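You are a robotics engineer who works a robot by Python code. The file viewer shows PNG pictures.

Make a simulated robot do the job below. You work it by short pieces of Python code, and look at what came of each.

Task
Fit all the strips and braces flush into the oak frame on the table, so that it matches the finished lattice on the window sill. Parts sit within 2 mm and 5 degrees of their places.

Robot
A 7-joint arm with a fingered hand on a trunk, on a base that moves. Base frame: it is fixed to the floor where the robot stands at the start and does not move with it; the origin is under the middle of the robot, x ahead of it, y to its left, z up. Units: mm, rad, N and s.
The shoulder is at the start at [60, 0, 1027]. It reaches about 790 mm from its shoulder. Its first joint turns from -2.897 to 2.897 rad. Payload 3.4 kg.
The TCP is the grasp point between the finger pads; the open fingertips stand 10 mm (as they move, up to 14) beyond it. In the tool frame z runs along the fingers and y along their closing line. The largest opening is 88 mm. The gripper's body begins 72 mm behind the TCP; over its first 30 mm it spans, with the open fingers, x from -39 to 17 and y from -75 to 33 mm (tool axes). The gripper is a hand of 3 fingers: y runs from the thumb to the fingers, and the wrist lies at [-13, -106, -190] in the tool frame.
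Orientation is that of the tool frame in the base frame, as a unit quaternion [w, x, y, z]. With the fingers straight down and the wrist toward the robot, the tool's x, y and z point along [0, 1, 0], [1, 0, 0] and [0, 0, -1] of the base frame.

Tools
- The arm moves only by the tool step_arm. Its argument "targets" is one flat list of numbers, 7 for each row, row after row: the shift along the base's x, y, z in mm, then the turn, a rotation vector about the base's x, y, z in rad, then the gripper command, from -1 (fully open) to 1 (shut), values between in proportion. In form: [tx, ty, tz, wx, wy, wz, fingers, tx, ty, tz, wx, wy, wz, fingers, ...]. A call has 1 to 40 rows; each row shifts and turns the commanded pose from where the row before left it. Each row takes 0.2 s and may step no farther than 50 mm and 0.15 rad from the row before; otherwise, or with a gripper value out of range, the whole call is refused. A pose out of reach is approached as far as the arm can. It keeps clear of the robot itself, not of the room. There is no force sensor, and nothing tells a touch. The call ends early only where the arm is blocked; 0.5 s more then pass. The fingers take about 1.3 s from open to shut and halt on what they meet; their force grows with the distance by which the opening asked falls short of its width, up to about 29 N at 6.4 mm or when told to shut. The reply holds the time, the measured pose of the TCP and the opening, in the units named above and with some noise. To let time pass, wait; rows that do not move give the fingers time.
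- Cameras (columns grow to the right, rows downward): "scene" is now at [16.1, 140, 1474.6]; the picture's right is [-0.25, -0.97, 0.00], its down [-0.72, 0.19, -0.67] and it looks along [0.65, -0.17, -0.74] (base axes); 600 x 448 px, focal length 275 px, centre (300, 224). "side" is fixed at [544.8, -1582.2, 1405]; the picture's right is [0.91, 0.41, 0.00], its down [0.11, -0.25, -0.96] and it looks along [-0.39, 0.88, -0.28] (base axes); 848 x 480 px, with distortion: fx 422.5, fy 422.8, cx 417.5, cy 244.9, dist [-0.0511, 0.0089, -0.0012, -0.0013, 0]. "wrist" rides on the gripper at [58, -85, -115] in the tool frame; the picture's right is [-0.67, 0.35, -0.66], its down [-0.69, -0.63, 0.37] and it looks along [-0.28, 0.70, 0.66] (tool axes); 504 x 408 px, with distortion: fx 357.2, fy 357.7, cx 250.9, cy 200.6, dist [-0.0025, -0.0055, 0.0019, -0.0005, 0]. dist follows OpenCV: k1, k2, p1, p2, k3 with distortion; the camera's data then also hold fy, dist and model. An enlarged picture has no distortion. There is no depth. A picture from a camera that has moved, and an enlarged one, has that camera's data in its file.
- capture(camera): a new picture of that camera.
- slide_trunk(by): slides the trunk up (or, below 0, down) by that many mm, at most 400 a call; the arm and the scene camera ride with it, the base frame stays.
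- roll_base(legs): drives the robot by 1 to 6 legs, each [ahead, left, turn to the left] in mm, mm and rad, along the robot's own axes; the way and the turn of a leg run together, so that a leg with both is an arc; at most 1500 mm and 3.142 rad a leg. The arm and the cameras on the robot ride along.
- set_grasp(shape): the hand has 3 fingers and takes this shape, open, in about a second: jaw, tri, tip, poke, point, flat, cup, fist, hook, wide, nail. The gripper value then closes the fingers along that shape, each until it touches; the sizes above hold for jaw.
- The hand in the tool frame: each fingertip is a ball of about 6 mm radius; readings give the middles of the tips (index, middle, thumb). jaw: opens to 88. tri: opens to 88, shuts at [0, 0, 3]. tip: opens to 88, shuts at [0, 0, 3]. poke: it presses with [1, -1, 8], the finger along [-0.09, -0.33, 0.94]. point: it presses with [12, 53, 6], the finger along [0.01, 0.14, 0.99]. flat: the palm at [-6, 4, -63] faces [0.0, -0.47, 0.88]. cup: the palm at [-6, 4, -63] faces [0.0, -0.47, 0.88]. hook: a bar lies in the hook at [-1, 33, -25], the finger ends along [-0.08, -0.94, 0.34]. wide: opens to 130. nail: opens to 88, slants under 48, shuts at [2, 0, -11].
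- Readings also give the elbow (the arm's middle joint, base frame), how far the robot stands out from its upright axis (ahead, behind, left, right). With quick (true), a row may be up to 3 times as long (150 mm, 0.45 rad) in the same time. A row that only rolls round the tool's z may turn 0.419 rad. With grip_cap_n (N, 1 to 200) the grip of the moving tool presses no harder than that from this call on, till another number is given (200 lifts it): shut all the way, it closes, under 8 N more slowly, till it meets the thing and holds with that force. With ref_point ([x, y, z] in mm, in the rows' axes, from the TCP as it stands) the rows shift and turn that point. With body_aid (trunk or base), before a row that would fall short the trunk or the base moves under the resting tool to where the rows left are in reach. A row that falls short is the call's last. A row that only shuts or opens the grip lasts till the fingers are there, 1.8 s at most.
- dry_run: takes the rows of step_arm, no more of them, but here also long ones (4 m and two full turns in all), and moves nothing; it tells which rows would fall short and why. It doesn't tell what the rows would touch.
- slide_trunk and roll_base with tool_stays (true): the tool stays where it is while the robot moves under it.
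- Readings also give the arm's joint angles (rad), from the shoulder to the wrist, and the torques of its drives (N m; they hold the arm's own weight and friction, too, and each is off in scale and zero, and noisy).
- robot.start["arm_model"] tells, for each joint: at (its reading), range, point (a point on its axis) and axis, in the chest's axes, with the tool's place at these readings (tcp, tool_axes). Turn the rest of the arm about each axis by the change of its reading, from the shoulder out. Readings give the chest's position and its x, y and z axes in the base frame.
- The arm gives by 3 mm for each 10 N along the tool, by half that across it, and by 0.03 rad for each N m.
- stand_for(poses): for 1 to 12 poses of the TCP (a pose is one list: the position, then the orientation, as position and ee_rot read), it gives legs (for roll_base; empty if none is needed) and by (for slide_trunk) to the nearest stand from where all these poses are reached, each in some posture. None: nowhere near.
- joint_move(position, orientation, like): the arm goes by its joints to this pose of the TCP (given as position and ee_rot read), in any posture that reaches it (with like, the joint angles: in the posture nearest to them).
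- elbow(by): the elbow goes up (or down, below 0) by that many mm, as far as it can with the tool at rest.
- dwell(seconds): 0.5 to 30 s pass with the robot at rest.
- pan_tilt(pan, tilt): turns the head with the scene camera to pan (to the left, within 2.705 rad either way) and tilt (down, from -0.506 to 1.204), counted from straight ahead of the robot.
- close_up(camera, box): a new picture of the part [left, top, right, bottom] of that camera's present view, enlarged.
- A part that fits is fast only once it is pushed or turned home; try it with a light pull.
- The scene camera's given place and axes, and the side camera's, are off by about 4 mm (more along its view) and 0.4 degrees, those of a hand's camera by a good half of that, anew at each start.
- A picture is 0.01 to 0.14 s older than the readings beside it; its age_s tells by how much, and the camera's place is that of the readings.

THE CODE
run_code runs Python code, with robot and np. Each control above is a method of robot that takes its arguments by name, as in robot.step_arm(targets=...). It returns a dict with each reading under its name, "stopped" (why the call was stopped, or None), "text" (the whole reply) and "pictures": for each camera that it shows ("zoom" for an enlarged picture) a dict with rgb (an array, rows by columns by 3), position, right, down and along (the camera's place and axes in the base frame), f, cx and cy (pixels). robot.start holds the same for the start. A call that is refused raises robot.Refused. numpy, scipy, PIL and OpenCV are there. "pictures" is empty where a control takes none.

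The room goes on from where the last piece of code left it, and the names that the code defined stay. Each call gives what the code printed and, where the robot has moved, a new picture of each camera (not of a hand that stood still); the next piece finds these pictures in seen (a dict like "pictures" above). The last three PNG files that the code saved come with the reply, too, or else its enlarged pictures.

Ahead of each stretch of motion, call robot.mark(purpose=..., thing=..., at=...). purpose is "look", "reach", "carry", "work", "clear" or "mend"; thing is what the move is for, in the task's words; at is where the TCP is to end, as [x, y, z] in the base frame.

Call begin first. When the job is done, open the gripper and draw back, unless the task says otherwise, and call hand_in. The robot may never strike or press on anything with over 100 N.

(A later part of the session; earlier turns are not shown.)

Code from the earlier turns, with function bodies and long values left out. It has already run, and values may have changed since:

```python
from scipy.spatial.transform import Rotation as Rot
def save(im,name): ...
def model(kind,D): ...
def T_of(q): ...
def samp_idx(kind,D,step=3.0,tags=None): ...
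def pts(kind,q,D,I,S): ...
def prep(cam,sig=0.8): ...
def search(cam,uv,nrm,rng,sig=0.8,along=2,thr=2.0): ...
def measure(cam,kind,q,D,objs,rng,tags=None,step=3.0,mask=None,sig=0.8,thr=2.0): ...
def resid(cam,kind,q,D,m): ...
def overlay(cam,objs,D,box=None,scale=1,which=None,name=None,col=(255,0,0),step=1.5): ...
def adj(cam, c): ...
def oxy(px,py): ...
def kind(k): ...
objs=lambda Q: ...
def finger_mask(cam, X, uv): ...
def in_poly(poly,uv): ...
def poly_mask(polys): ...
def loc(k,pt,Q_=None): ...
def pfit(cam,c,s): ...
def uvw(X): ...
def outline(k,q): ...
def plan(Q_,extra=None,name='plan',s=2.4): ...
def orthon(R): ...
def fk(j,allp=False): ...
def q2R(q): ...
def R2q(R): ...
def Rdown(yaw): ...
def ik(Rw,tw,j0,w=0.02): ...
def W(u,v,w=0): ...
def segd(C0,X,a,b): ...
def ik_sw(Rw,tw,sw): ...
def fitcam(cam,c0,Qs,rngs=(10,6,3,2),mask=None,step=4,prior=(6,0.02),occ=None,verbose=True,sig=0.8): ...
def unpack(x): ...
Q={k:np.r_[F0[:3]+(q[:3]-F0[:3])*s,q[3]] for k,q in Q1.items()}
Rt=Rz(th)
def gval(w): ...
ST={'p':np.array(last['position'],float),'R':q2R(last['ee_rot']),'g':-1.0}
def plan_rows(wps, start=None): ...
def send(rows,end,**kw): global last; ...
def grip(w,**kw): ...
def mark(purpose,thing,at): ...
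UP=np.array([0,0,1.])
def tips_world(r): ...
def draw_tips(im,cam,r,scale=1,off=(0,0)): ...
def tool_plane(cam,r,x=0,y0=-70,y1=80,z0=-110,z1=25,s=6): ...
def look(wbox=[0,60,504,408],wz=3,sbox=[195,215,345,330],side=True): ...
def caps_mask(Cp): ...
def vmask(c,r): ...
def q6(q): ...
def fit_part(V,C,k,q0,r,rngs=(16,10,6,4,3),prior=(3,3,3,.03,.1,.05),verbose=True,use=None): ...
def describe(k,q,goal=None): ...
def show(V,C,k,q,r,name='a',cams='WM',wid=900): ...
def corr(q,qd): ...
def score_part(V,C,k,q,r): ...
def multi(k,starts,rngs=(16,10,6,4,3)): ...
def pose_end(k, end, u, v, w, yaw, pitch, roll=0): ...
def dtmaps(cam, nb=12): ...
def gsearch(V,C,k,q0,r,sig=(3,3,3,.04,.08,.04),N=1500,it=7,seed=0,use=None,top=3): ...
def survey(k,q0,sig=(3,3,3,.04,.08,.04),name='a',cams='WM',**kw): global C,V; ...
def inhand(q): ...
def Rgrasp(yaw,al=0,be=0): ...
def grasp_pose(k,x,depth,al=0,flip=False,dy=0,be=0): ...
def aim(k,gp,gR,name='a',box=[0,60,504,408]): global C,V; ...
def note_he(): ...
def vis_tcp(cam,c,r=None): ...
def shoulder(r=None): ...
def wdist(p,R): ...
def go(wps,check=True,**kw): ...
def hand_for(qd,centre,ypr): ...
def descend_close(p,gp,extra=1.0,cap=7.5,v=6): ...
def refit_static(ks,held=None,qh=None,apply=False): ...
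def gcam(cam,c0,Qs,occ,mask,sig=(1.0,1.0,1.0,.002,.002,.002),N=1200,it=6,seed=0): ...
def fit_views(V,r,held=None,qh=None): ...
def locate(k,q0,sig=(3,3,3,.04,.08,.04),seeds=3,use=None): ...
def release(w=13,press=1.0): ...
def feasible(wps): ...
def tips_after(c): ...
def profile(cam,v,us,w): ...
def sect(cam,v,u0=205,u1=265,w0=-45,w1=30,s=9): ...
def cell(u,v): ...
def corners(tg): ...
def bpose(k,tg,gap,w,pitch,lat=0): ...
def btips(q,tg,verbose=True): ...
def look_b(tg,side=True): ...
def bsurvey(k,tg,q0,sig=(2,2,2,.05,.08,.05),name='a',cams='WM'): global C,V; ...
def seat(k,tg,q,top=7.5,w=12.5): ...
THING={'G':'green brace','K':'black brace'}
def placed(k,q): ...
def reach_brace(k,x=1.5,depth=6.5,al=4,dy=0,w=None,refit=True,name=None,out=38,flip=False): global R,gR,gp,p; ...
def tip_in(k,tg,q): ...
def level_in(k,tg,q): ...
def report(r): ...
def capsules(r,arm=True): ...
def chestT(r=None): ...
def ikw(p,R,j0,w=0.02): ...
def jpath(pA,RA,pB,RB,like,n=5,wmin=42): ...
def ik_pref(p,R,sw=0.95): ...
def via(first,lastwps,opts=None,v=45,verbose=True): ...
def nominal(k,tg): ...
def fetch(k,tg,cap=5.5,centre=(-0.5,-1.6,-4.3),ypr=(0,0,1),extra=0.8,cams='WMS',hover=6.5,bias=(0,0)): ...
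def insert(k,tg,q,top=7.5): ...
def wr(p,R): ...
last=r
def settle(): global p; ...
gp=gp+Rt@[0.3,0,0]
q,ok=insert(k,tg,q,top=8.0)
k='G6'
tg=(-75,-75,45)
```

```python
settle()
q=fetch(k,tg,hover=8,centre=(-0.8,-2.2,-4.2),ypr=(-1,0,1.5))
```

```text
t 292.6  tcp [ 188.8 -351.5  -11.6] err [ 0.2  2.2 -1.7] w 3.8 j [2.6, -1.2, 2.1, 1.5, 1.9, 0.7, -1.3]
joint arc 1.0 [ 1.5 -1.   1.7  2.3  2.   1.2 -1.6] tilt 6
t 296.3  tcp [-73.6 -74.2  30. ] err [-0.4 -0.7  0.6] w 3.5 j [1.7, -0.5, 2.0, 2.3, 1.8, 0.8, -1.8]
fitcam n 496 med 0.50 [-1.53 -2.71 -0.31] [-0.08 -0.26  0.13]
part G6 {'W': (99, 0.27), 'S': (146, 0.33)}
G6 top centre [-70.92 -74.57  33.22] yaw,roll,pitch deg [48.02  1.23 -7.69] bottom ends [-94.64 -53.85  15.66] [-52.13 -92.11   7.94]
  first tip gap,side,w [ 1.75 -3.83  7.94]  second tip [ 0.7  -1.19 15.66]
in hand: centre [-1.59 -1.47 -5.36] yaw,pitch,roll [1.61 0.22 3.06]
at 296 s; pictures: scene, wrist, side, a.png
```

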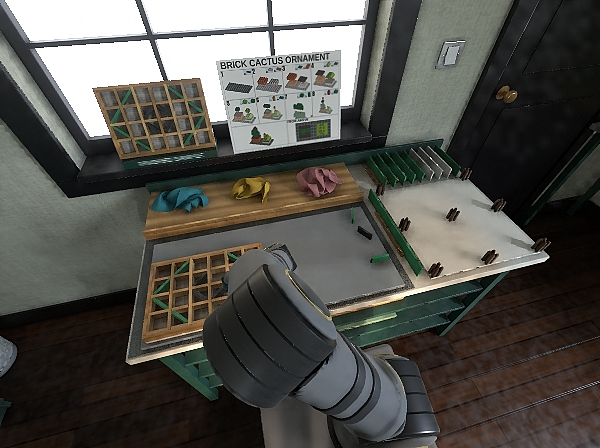

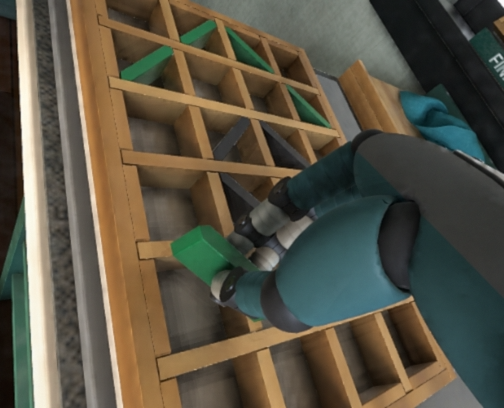

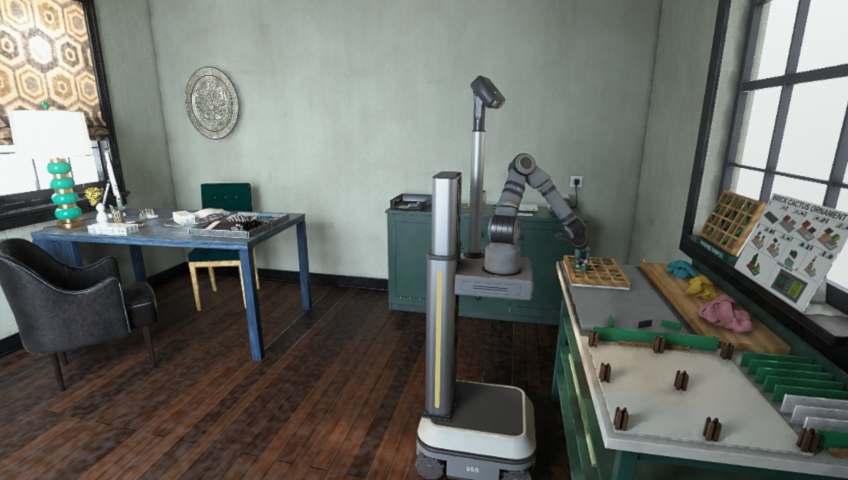

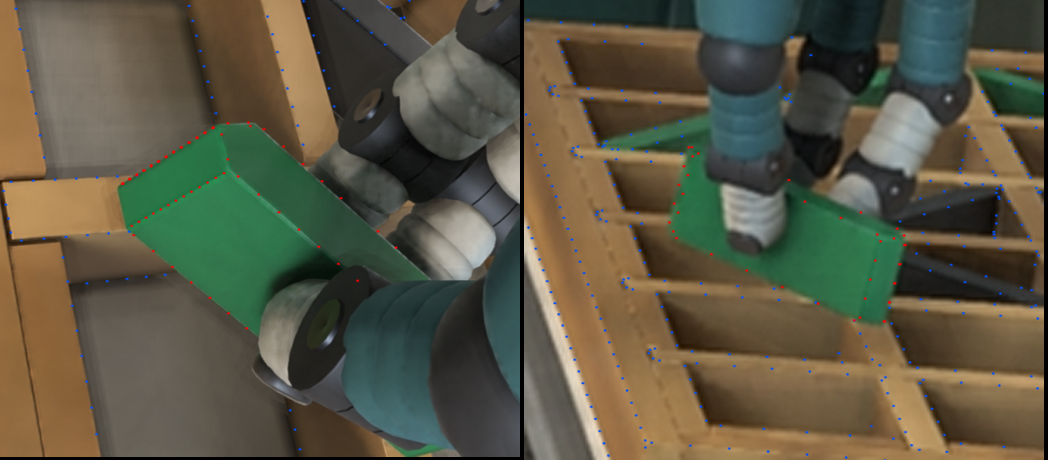

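```python
q,ok=insert(k,tg,q,top=9.3)
```

```text
t 298.2  tcp [-74.5 -75.3  17. ] err [-0.1  1.1 -0.4] w 3.5 j [1.7, -0.6, 2.1, 2.4, 2.0, 0.8, -1.9]
fitcam n 441 med 0.48 [-1.61 -1.8  -0.54] [-0.1  -0.31  0.11]
part G6 {'W': (96, 0.33), 'S': (117, 0.2)}
G6 top centre [-73.46 -77.57  21.51] yaw,roll,pitch deg [43.52 -0.33 -7.06] bottom ends [-94.91 -54.79   3.6 ] [-55.48 -96.32  -3.48]
  first tip gap,side,w [ 1.14  1.52 -3.48]  second tip [ 1.17 -0.33  3.6 ]
t 301.3  tcp [-75.9 -73.7  12.7] err [-1.1  1.3 -0.3] w 3.6 j [1.7, -0.6, 2.1, 2.4, 2.0, 0.7, -2.0]
fitcam n 400 med 0.47 [-1.73 -1.4   0.19] [-0.19 -0.26  0.21]
part G6 {'W': (90, 0.4), 'S': (104, 0.31)}
G6 top centre [-74.41 -75.41  17.03] yaw,roll,pitch deg [44.91 -0.14 -1.03] bottom ends [-95.01 -54.67  -4.06] [-54.28 -95.53  -5.09]
  first tip gap,side,w [ 0.85  0.11 -5.09]  second tip [ 1.01 -0.35 -4.06]
t 303.4  tcp [-75.7 -74.5   5.2] err [-0.5  0.2 -0. ] w 12.2 j [1.7, -0.6, 2.1, 2.4, 2.1, 0.7, -2.0]
fitcam n 331 med 0.45 [-0.83 -0.23  0.57] [-0.1  -0.38  0.19]
part G6 {'W': (35, 0.58), 'S': (39, 0.22)}
G6 top centre [-74.21 -75.58  -0.28] yaw,roll,pitch deg [45.65  0.07 -0.05] bottom ends [-94.88 -55.42 -21.87] [-53.62 -95.76 -21.92]
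  first tip gap,side,w [  0.22  -0.2  -21.92]  second tip [  1.64   0.08 -21.87]
SEATED
at 303 s; pictures: scene, wrist, side, a.png
```

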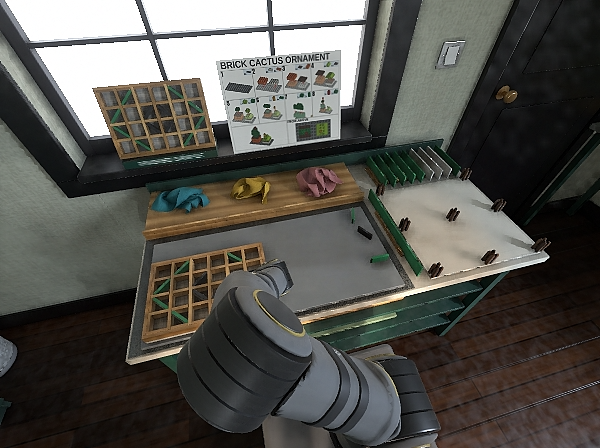

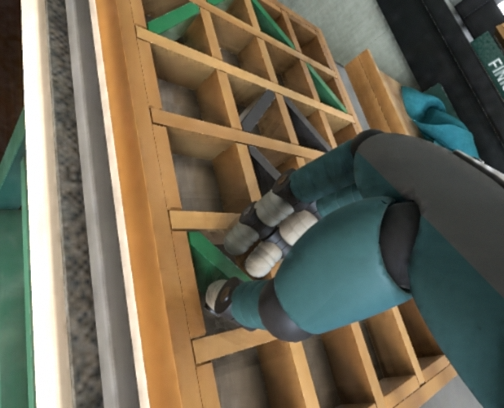

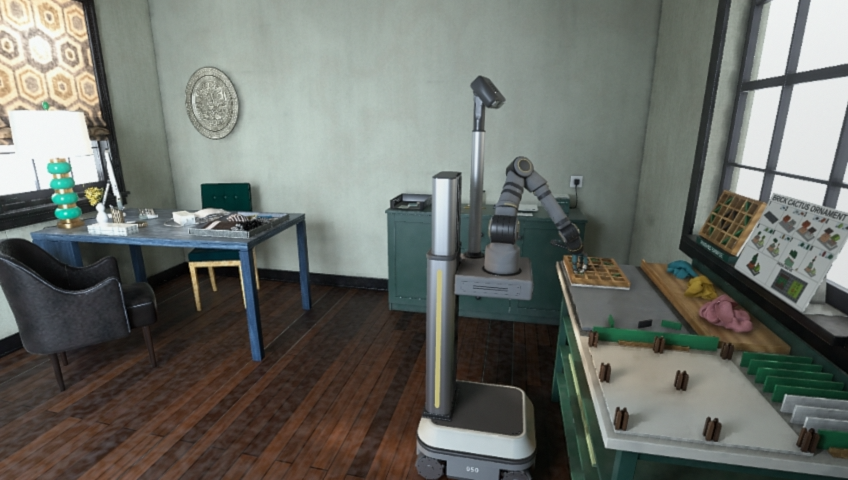

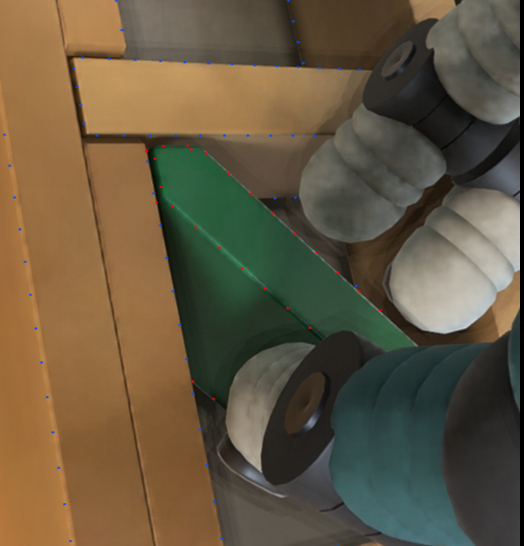

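```python
k='G8'; tg=(-25,-125,45)
reach_brace(k,x=1.5,depth=6.3,al=4,name='a'); refit_static([k])
```

```text
joint arc 1.0 [ 2.7 -1.   1.8  2.2  2.   1.2 -1.9] tilt 5
t 307.1  tcp [ -24.2 -496.2    4.4] err [ 0.3 -1.8 -2.6] w 12.4 j [2.8, -0.9, 2.0, 2.2, 2.0, 1.1, -2.0]
fitcam n 257 med 0.36 [-0.3   0.65 -0.43] [-0.11 -0.26  0.2 ]
vision tcp - grasp (uvw) [ 1.09 -1.57 14.39] rot [ 0.27 -0.13  0.03]
G8 [ -25.14 -496.9    -8.02] moved [ 0.01 -0.01 -0.01] dyaw -0.00
at 307 s; pictures: scene, wrist, side, a.png
```

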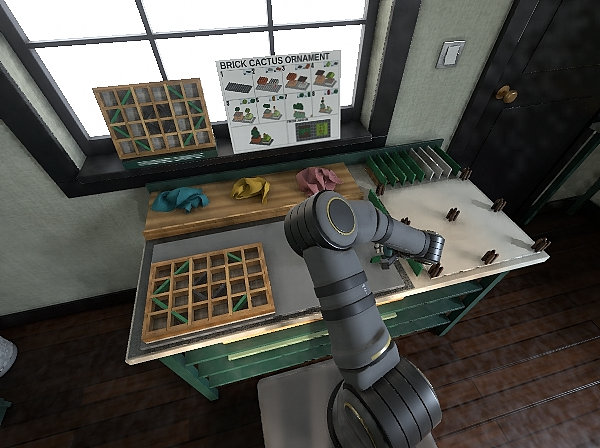

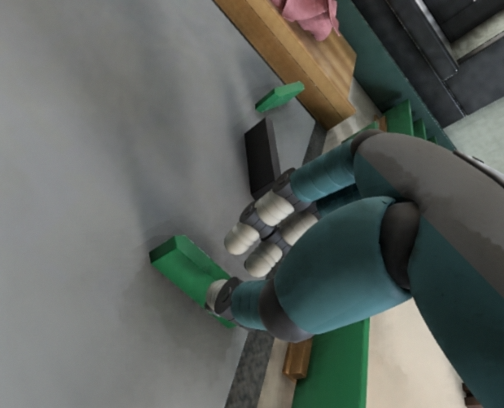

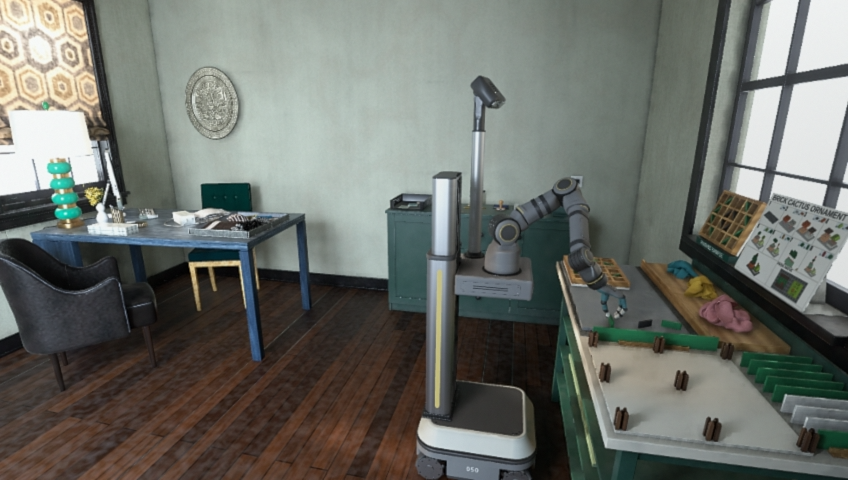

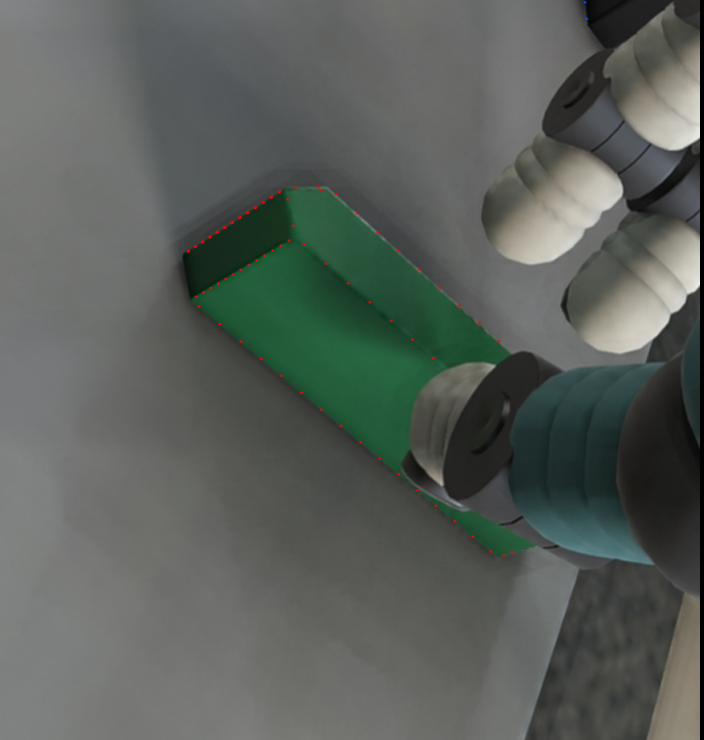

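```python
settle()
q=fetch(k,tg,hover=8,centre=(-1.2,-2.0,-4.4),ypr=(0,0,2),extra=0.4)
```

```text
t 309.2  tcp [ -25.8 -494.4  -10. ] err [-0.3 -0.8 -1.2] w 5.8 j [2.8, -1.0, 2.0, 2.2, 2.1, 1.2, -2.0]
joint arc 1.0 [ 1.8 -1.   1.7  2.2  1.9  1.3 -1.7] tilt 7
t 312.8  tcp [ -23.9 -122.4   30.6] err [-0.2  0.8  1.3] w 2.9 j [1.9, -0.8, 1.9, 2.2, 1.9, 1.1, -1.8]
fitcam n 498 med 0.68 [-3.1  -0.85  0.7 ] [-0.14 -0.1   0.05]
part G8 {'W': (99, 0.57), 'S': (133, 0.21)}
G8 top centre [ -22.45 -124.47   30.75] yaw,roll,pitch deg [36.86  1.73 -6.01] bottom ends [ -41.54 -100.09   12.29] [  -7.11 -146.01    6.24]
  first tip gap,side,w [2.33 2.08 6.24]  second tip [ 0.07 -5.67 12.29]
in hand: centre [-2.15 -2.28 -3.95] yaw,pitch,roll [-7.73  2.47  2.86]
at 313 s; pictures: scene, wrist, side, a.png
```

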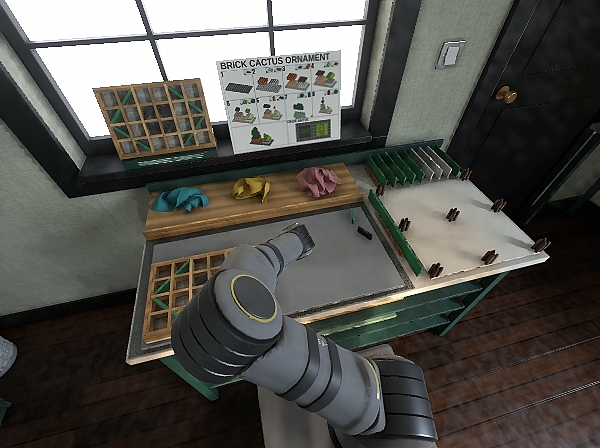

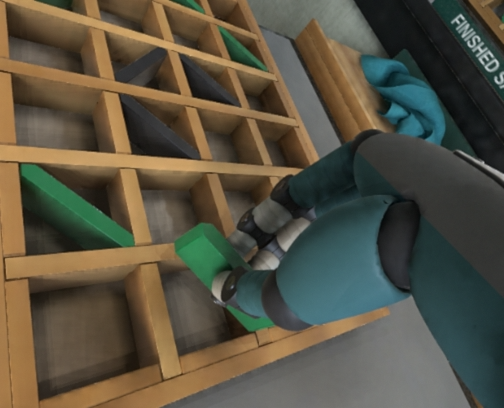

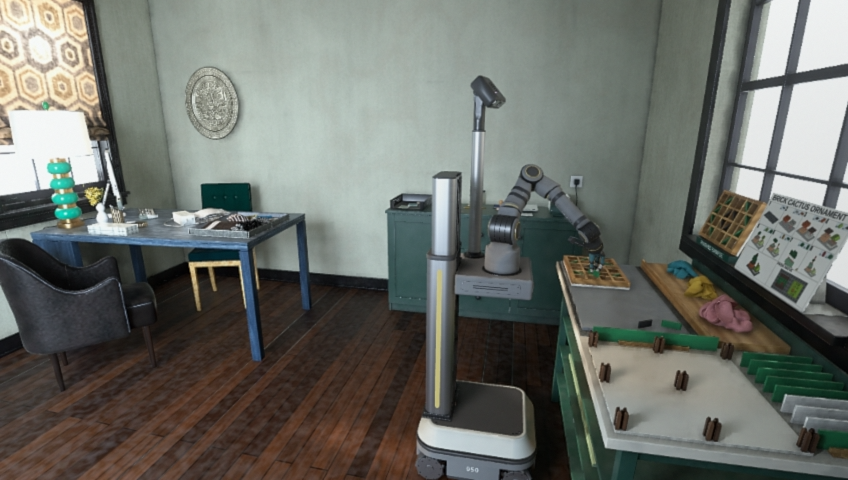

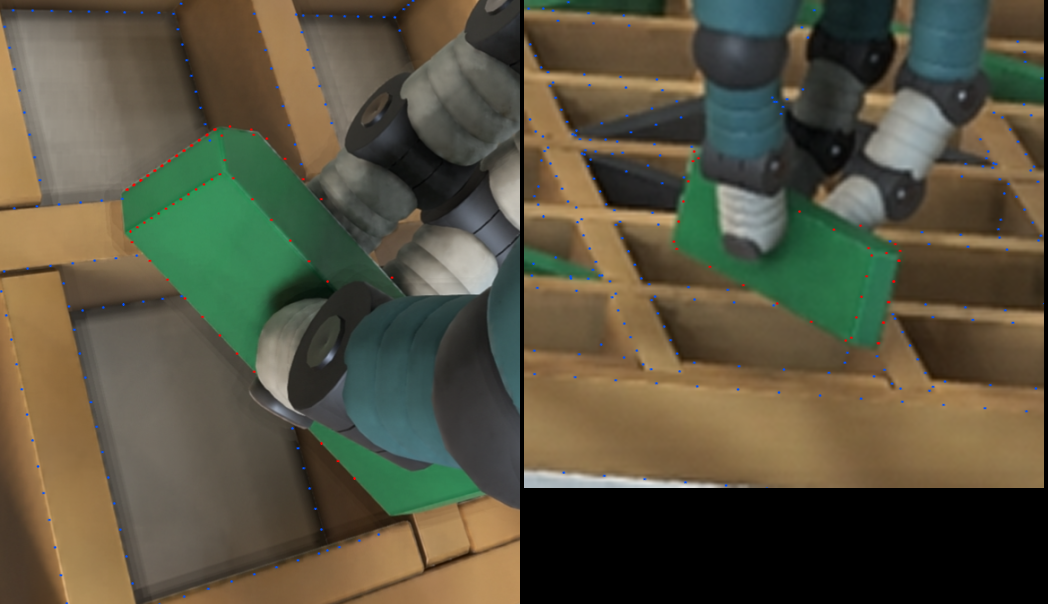

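```python
qd=bpose(k,tg,2.8,2.5,-8); go([dict(**corr(q,qd),v=6)]); q=bsurvey(k,tg,qd,cams='WS'); inhand(q); o=btips(q,tg,False)
if abs(o[:,1]).max()<2.5 and o[0,2]>0.3: q,ok=insert(k,tg,q,top=8.5)
```

```text
t 314.7  tcp [ -25.6 -124.8   27. ] err [-0.3  0.   0.5] w 2.9 j [2.0, -0.8, 2.0, 2.2, 1.8, 1.2, -1.9]
fitcam n 524 med 0.56 [-2.49 -2.76  0.46] [-0.22 -0.07 -0.  ]
part G8 {'W': (94, 0.34), 'S': (125, 0.25)}
G8 top centre [ -23.99 -126.11   27.87] yaw,roll,pitch deg [43.89  0.2  -7.72] bottom ends [ -45.88 -103.46   10.33] [  -6.24 -144.67    2.57]
  first tip gap,side,w [2.65 0.51 2.57]  second tip [-0.61 -0.22 10.33]
in hand: centre [-2.32 -2.26 -3.47] yaw,pitch,roll [-8.28  2.23  2.77]
t 316.3  tcp [ -24.2 -126.4   19.8] err [-0.4 -0.2 -0.1] w 3.5 j [2.0, -0.9, 2.0, 2.2, 1.8, 1.2, -2.0]
fitcam n 502 med 0.62 [-1.73 -3.06  0.26] [-0.17 -0.18 -0.01]
part G8 {'W': (99, 0.37), 'S': (148, 0.27)}
G8 top centre [ -21.59 -127.79   21.58] yaw,roll,pitch deg [ 46.61   3.56 -11.  ] bottom ends [ -46.09 -106.48    5.91] [  -4.92 -145.39   -5.1 ]
  first tip gap,side,w [ 1.21  0.09 -5.1 ]  second tip [1.37 2.06 5.91]
t 321.2  tcp [ -27.1 -124.    15.1] err [-1.   0.2  0.1] w 2.6 j [1.9, -0.8, 2.0, 2.3, 2.0, 1.1, -2.1]
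fitcam n 442 med 0.62 [-2.06 -1.51  0.52] [-0.   -0.17  0.05]
part G8 {'W': (89, 0.37), 'S': (100, 0.42)}
G8 top centre [ -24.03 -125.57   16.26] yaw,roll,pitch deg [43.66 -1.34 -1.18] bottom ends [ -43.89 -104.03   -4.75] [  -4.06 -145.76   -5.95]
  first tip gap,side,w [ 0.34 -0.25 -5.95]  second tip [ 1.19 -1.22 -4.75]
t 323.7  tcp [ -26.8 -123.5    8.3] err [0.1 0.4 1.1] w 13.5 j [1.9, -0.9, 2.0, 2.3, 2.0, 1.1, -2.1]
fitcam n 368 med 0.70 [-1.24 -1.54  0.99] [ 0.06 -0.2   0.12]
part G8 {'W': (42, 0.43), 'S': (40, 0.21)}
G8 top centre [ -24.89 -124.66   -0.26] yaw,roll,pitch deg [46.4   0.28 -0.49] bottom ends [ -45.99 -104.71  -21.63] [  -4.2  -144.51  -22.12]
  first tip gap,side,w [  1.33  -1.04 -22.12]  second tip [  0.2    0.74 -21.63]
SEATED
at 324 s; pictures: scene, wrist, side, a.png
```

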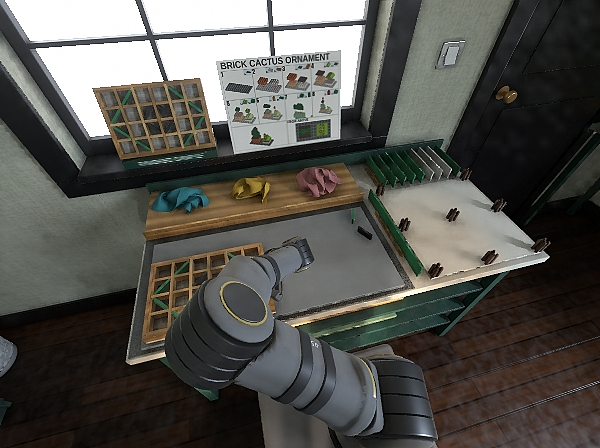

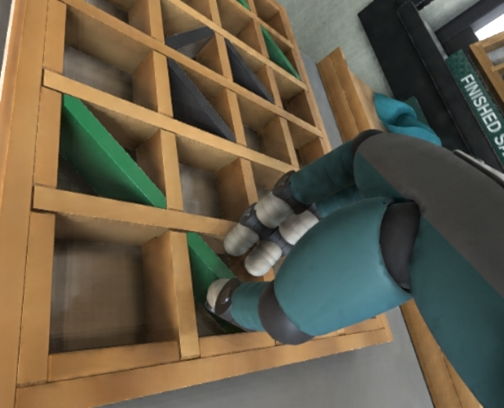

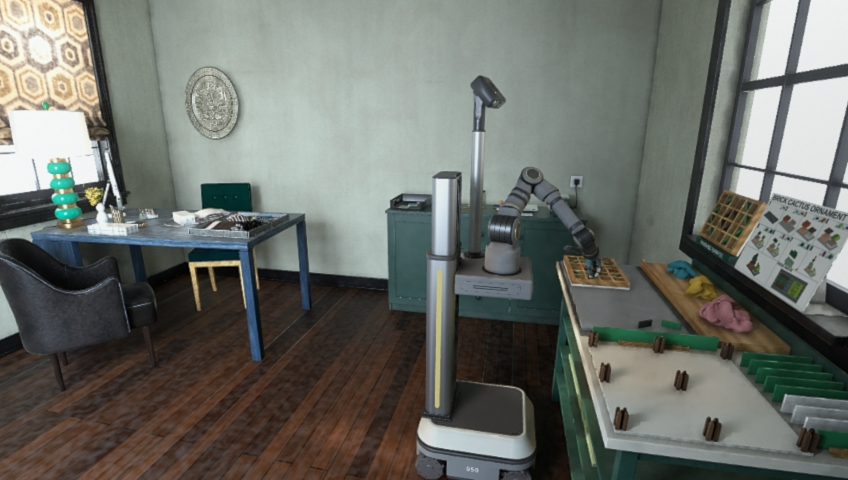

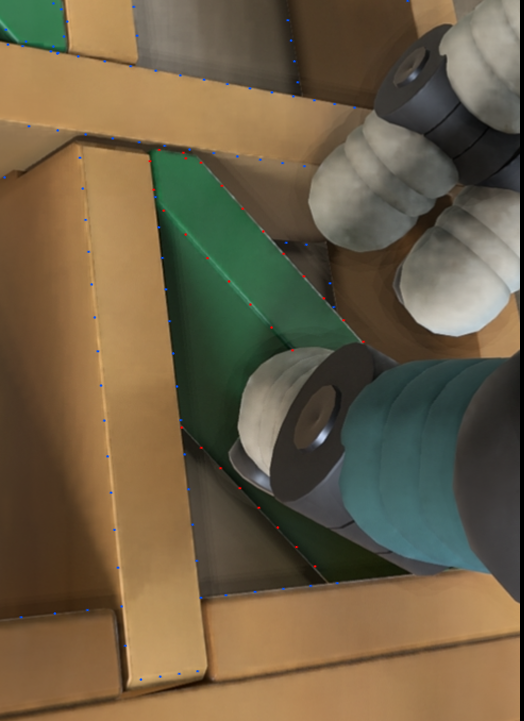

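```python
k='K4'; tg=(25,-25,-45)
reach_brace(k,x=1.5,depth=6.3,al=4,name='a'); refit_static([k])
```

```text
joint arc 1.0 [ 2.5 -1.1  1.9  1.8  1.   0.5  0.2] tilt 12
t 328.5  tcp [  80.4 -491.     7.1] err [-1.3  1.1  0.1] w 14.1 j [2.5, -1.3, 1.9, 1.8, 1.3, 0.5, 0.1]
fitcam n 177 med 0.29 [2.56 0.1  1.54] [-0.37 -0.74  0.22]
vision tcp - grasp (uvw) [-1.67  0.62 17.47] rot [ 0.49 -0.28  0.16]
K4 [  79.94 -493.63   -8.08] moved [-0.01 -0.09 -0.08] dyaw -0.04
at 328 s; pictures: scene, wrist, side, a.png
```

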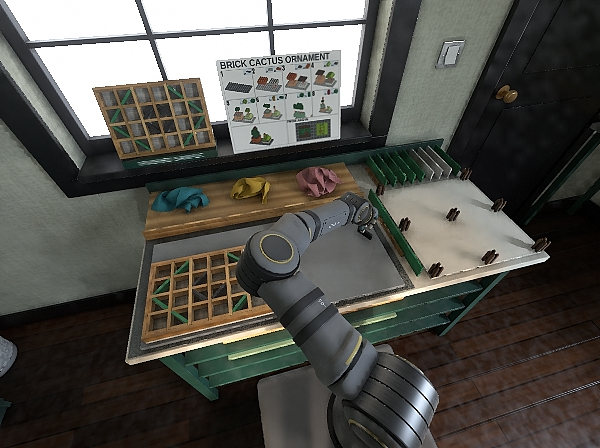

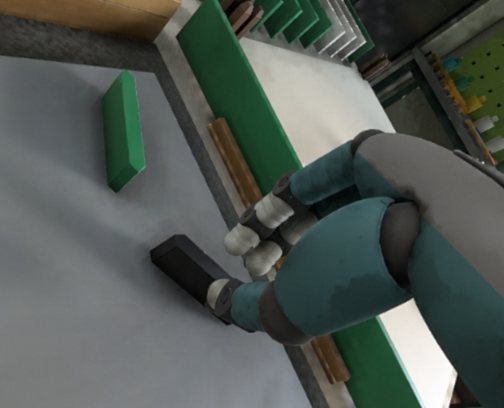

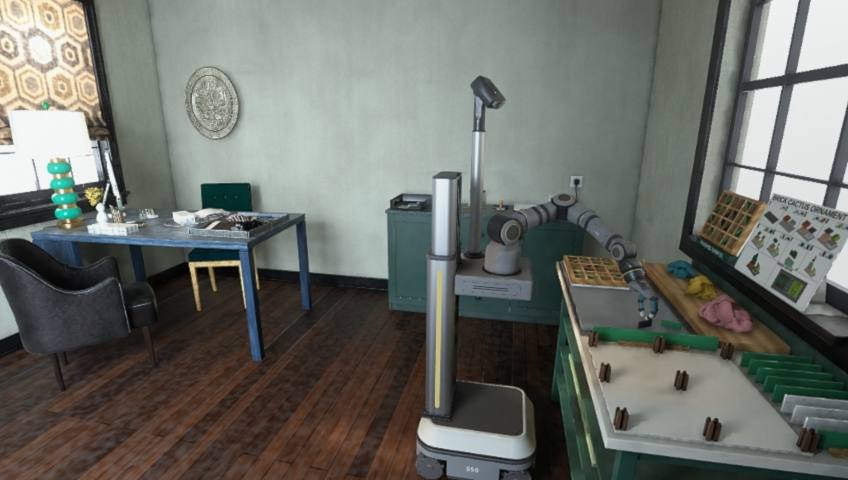

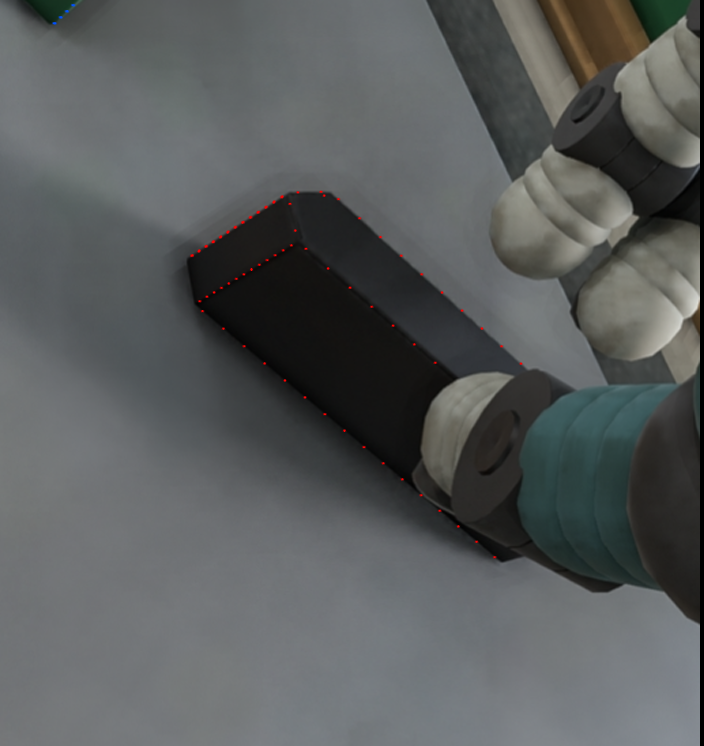

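```python
settle()
q=fetch(k,tg,hover=8,centre=(-1.2,-2.0,-4.2),ypr=(-1,0,2),extra=0.6)
```

```text
t 330.9  tcp [  81.7 -492.2   -9.3] err [-1.2 -0.   1.7] w 5.2 j [2.5, -1.3, 1.9, 1.8, 1.3, 0.5, 0.0]
joint arc 1.0 [ 1.5 -1.1  1.9  1.7  0.5  0.8  1.3] tilt 6
t 335.6  tcp [ 25.1 -24.9  31.9] err [-1.6  1.4  2.4] w 4.7 j [1.5, -1.2, 1.9, 1.7, 0.7, 0.8, 1.2]
fitcam n 596 med 0.59 [-1.24  0.41 -0.36] [-0.25 -0.12 -0.06]
part K4 {'W': (94, 0.47), 'M': (103, 0.26), 'S': (139, 0.52)}
K4 top centre [ 22.05 -24.55  32.91] yaw,roll,pitch deg [-42.09   0.57  -7.82] bottom ends [43.02 -1.01 15.42] [  4.7  -43.44   7.57]
  first tip gap,side,w [2.45 1.46 7.57]  second tip [ 0.1   4.04 15.42]
in hand: centre [-0.69 -1.89 -2.9 ] yaw,pitch,roll [1.65 0.01 2.7 ]
at 336 s; pictures: scene, wrist, side, a.png
```

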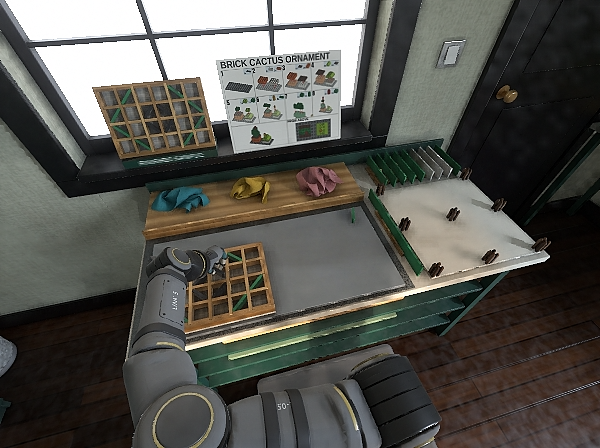

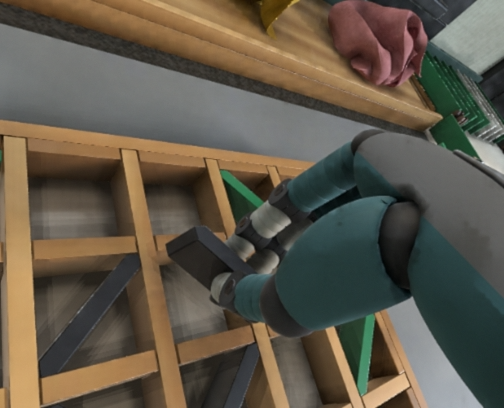

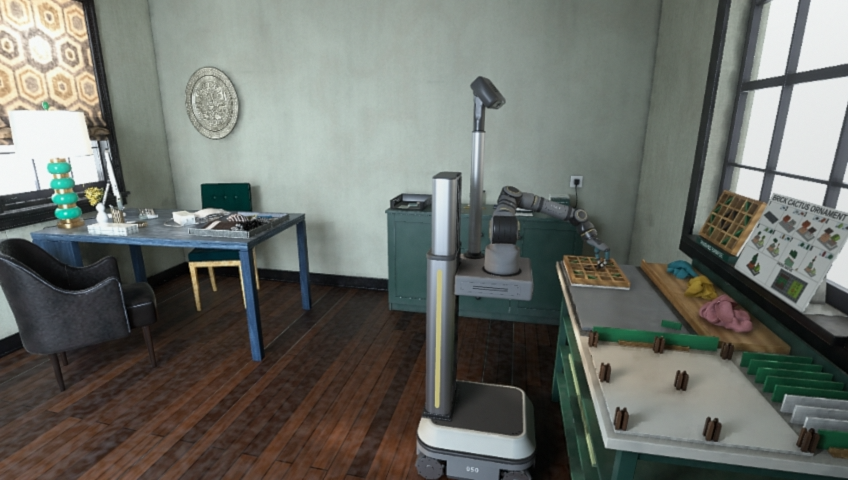

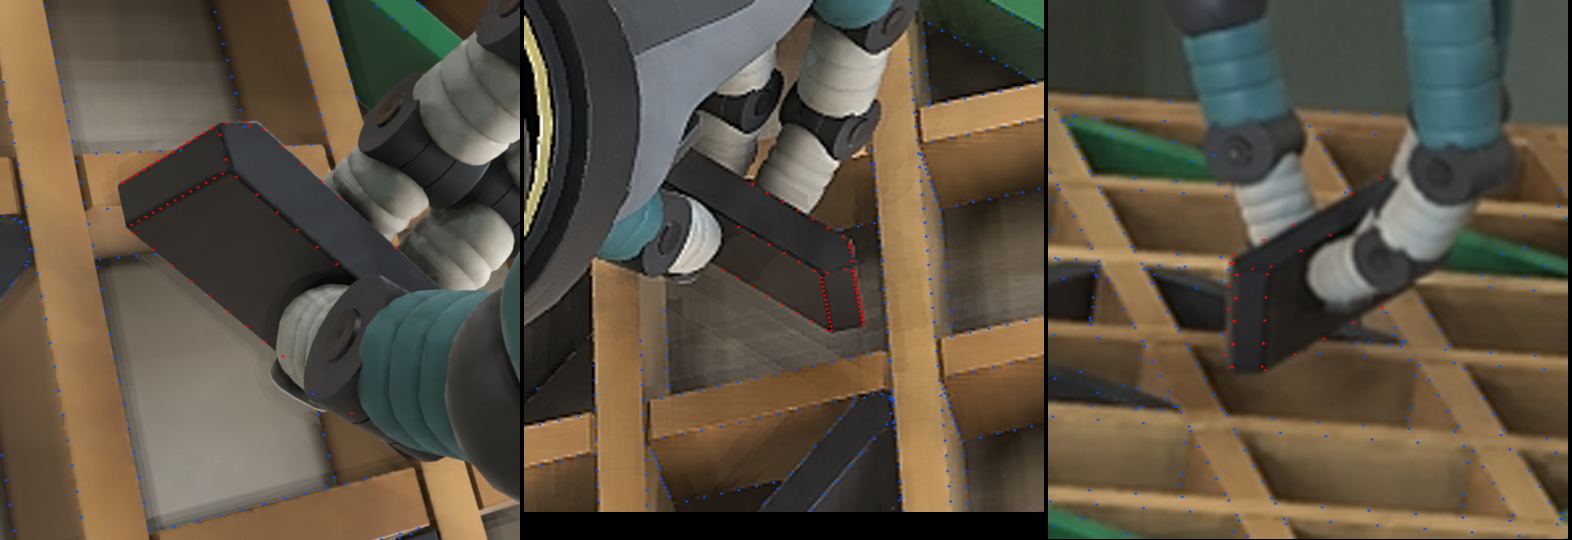

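```python
q=q.copy(); q[:3]-=0.4*(np.array(last['position'])-ST['p'])
q,ok=insert(k,tg,q,top=7.8)
```

```text
t 337.4  tcp [ 25.5 -27.3  19.5] err [-0.9  1.6  0.7] w 4.7 j [1.5, -1.2, 1.9, 1.6, 0.6, 0.8, 1.3]
fitcam n 537 med 0.61 [ 0.71  0.67 -1.09] [-0.27  0.01  0.11]
part K4 {'W': (93, 0.45), 'M': (89, 0.27), 'S': (113, 0.44)}
K4 top centre [ 23.33 -28.3   20.72] yaw,roll,pitch deg [-45.47   1.27  -8.56] bottom ends [45.63 -5.7   3.65] [  4.95 -45.71  -4.94]
  first tip gap,side,w [ 1.02 -0.32 -4.94]  second tip [ 1.57 -1.11  3.65]
t 340.1  tcp [ 26.4 -26.7  15.6] err [-0.9 -0.2  0.5] w 4.7 j [1.6, -1.3, 1.9, 1.5, 0.5, 0.9, 1.3]
fitcam n 497 med 0.43 [-1.4   0.47  1.59] [-0.15 -0.06  0.08]
part K4 {'W': (97, 0.38), 'M': (109, 0.5), 'S': (114, 0.43)}
K4 top centre [ 24.75 -25.93  17.52] yaw,roll,pitch deg [-46.22  -0.57   0.51] bottom ends [45.59 -6.26 -4.36] [  3.92 -46.18  -3.84]
  first tip gap,side,w [-0.04  0.07 -3.84]  second tip [ 1.99 -1.48 -4.36]
t 342.2  tcp [ 27.3 -26.3   4.1] err [-0.2 -0.9 -1.3] w 13.5 j [1.6, -1.3, 2.0, 1.5, 0.5, 0.9, 1.3]
fitcam n 463 med 0.60 [-0.77  1.34  0.18] [-0.27 -0.15  0.09]
part K4 {'W': (37, 0.61), 'M': (47, 0.5), 'S': (30, 0.3)}
K4 top centre [ 25.14 -25.57  -0.43] yaw,roll,pitch deg [-45.5   -0.06   0.48] bottom ends [ 45.6   -5.49 -22.28] [  4.45 -45.93 -21.8 ]
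  first tip gap,side,w [  0.51  -0.13 -21.8 ]  second tip [  1.44  -0.95 -22.28]
SEATED
at 342 s; pictures: scene, wrist, side, a.png
```

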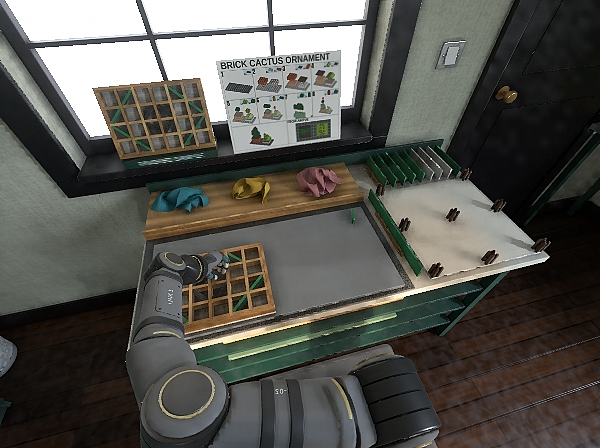

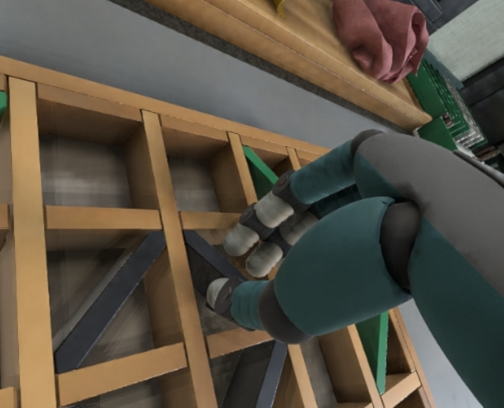

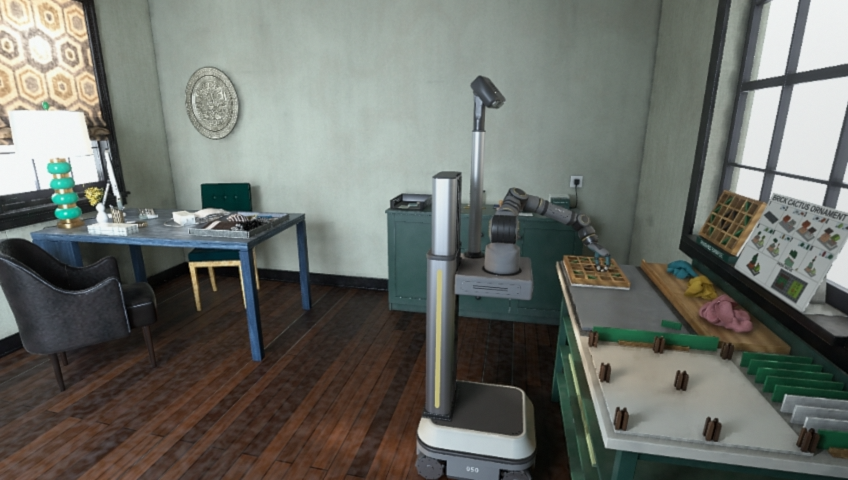

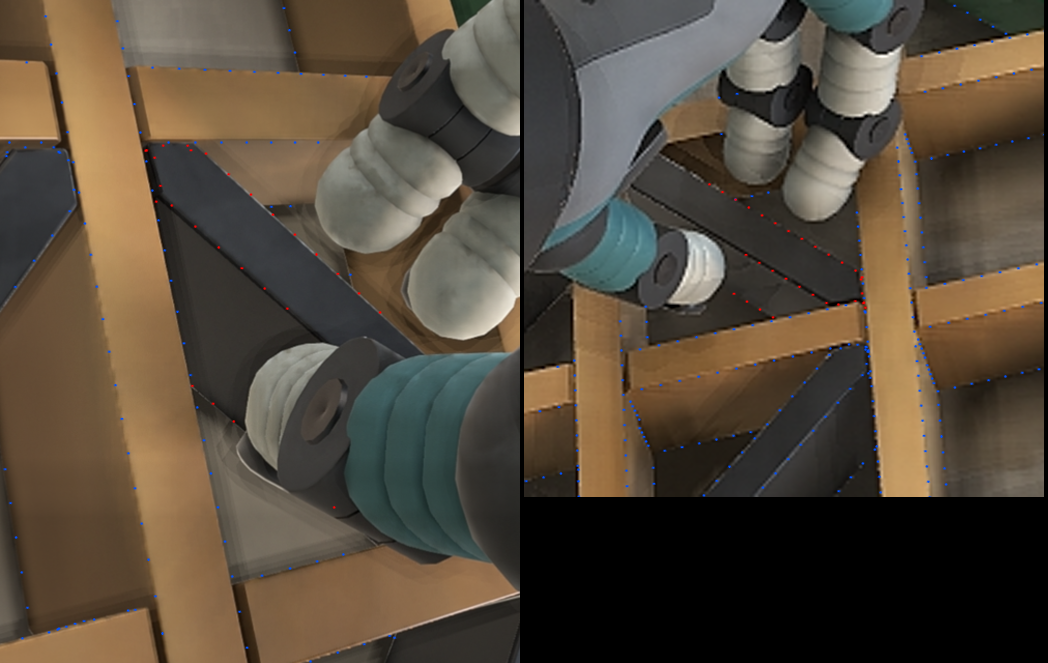

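```python
k='G7'; tg=(25,-125,-45)
for x,al,be in[(0,3,11),(-2,2,12),(-2,0,13)]:
    gp,gR=grasp_pose(k,x,6.5,al,be=be)
    first=[dict(p=ST['p']+UP*40,v=22,r=22)]; lastw=[dict(p=gp+UP*58,R=gR,v=45,r=36),dict(p=gp+UP*18,v=20)]
    print(x,al,be,wdist(gp,gR),wdist(gp+UP*58,gR))
    try:
        wps=via(first,lastw); print([uvw(w['p']).round().tolist() for w in wps], feasible(wps+[dict(p=gp-UP*2,v=10)]))
    except Exception as e: print(e)
    R_,t_=T_of(q6(Q[k])); Rh=gR.T@R_@np.diag([1,-1,-1.]); print('in hand',gR.T@(t_-gp),np.degrees(Rot.from_matrix(Rh).as_euler('ZYX')))
# what hand_for expects for a rigid grasp
for ypr in[(0,12,0),(0,-12,0)]:
    c=hand_for(q6(Q[k]),gR.T@(t_-gp),ypr); print(ypr,np.degrees(Rot.from_matrix(c['R']@gR.T).magnitude()))
save(np.zeros((8,8,3),np.uint8),'a')
```

```text
0 3 11 550.8219600828047 548.1673100203284
joint arc 1.0 [ 2.8 -1.4  1.9  0.9  0.6  1.2  1.6] tilt 11
[[27.0, -25.0, 45.0], [81.0, -83.0, 50.0], [124.0, -151.0, 54.0], [155.0, -228.0, 55.0], [172.0, -311.0, 55.0], [174.0, -397.0, 52.0], [162.0, -485.0, 47.0], [162.0, -485.0, 7.0]] (True, 'every row is in reach')
in hand [ 1.24 -0.16 -3.07] [  0. -11.   3.]
-2 2 12 544.9491161932762 542.3820449697274
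joint arc 1.0 [ 2.8 -1.4  1.9  0.9  0.6  1.2  1.6] tilt 11
[[27.0, -25.0, 45.0], [80.0, -83.0, 49.0], [123.0, -151.0, 52.0], [154.0, -227.0, 53.0], [171.0, -310.0, 53.0], [174.0, -397.0, 51.0], [160.0, -484.0, 47.0], [160.0, -484.0, 7.0]] (True, 'every row is in reach')
in hand [ 3.31 -0.27 -2.64] [  0. -12.   2.]
-2 0 13 540.2817204555868 537.9990265335725
joint arc 1.0 [ 2.8 -1.3  1.9  1.   0.5  1.1  1.6] tilt 12
[[27.0, -25.0, 45.0], [79.0, -82.0, 48.0], [121.0, -150.0, 49.0], [152.0, -226.0, 50.0], [169.0, -309.0, 49.0], [172.0, -396.0, 48.0], [160.0, -484.0, 47.0], [160.0, -484.0, 7.0]] (True, 'every row is in reach')
in hand [ 3.41 -0.5  -2.58] [  0. -13.  -0.]
(0, 12, 0) 1.0000000000000022
(0, -12, 0) 25.000000000000004
at 342 s; pictures: scene, wrist, side, a.png
```

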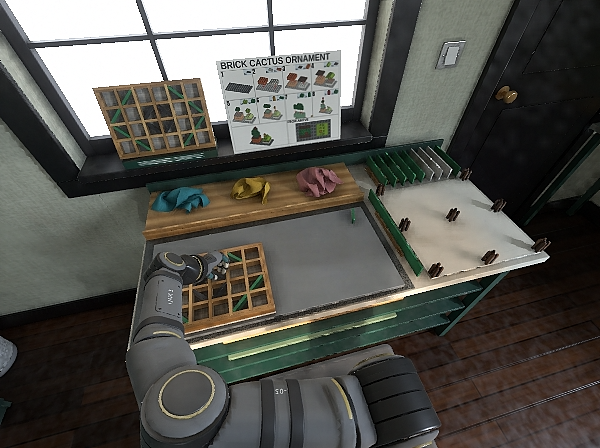

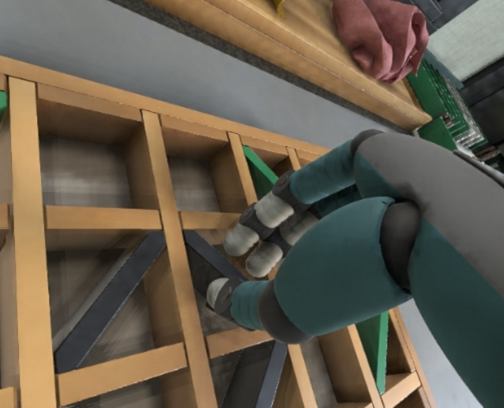

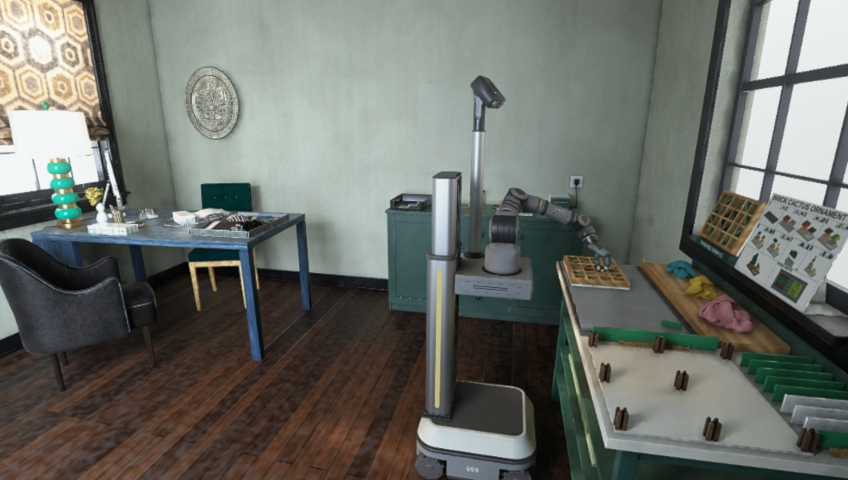

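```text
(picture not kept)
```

```python
gp,gR=grasp_pose(k,0.5,6.5,3,be=11); mark('reach',THING['G'],gp)
first=[dict(p=ST['p']+UP*40,v=22,r=22)]; lastw=[dict(p=gp+UP*58,R=gR,v=45,r=36),dict(p=gp+UP*19,v=20)]
go(via(first,lastw)); p,R=aim(k,gp,gR,name='a'); refit_static([k])
```

```text
joint arc 1.0 [ 2.8 -1.4  1.9  0.9  0.6  1.2  1.6] tilt 11
t 346.1  tcp [ 163.  -485.8    6.9] err [ 0.3 -0.9 -0.8] w 13.7 j [2.9, -1.5, 1.9, 0.8, 0.6, 1.2, 1.7]
fitcam n 48 med 0.14 [-1.28 -1.83  1.28] [-0.12 -0.13  0.12]
vision tcp - grasp (uvw) [ 0.39 -2.48 15.98] rot [-0.17 -0.29 -0.05]
G7 [ 162.91 -484.64   -7.98] moved [-0.01  0.01  0.03] dyaw 0.02
at 346 s; pictures: scene, wrist, side, a.png
```

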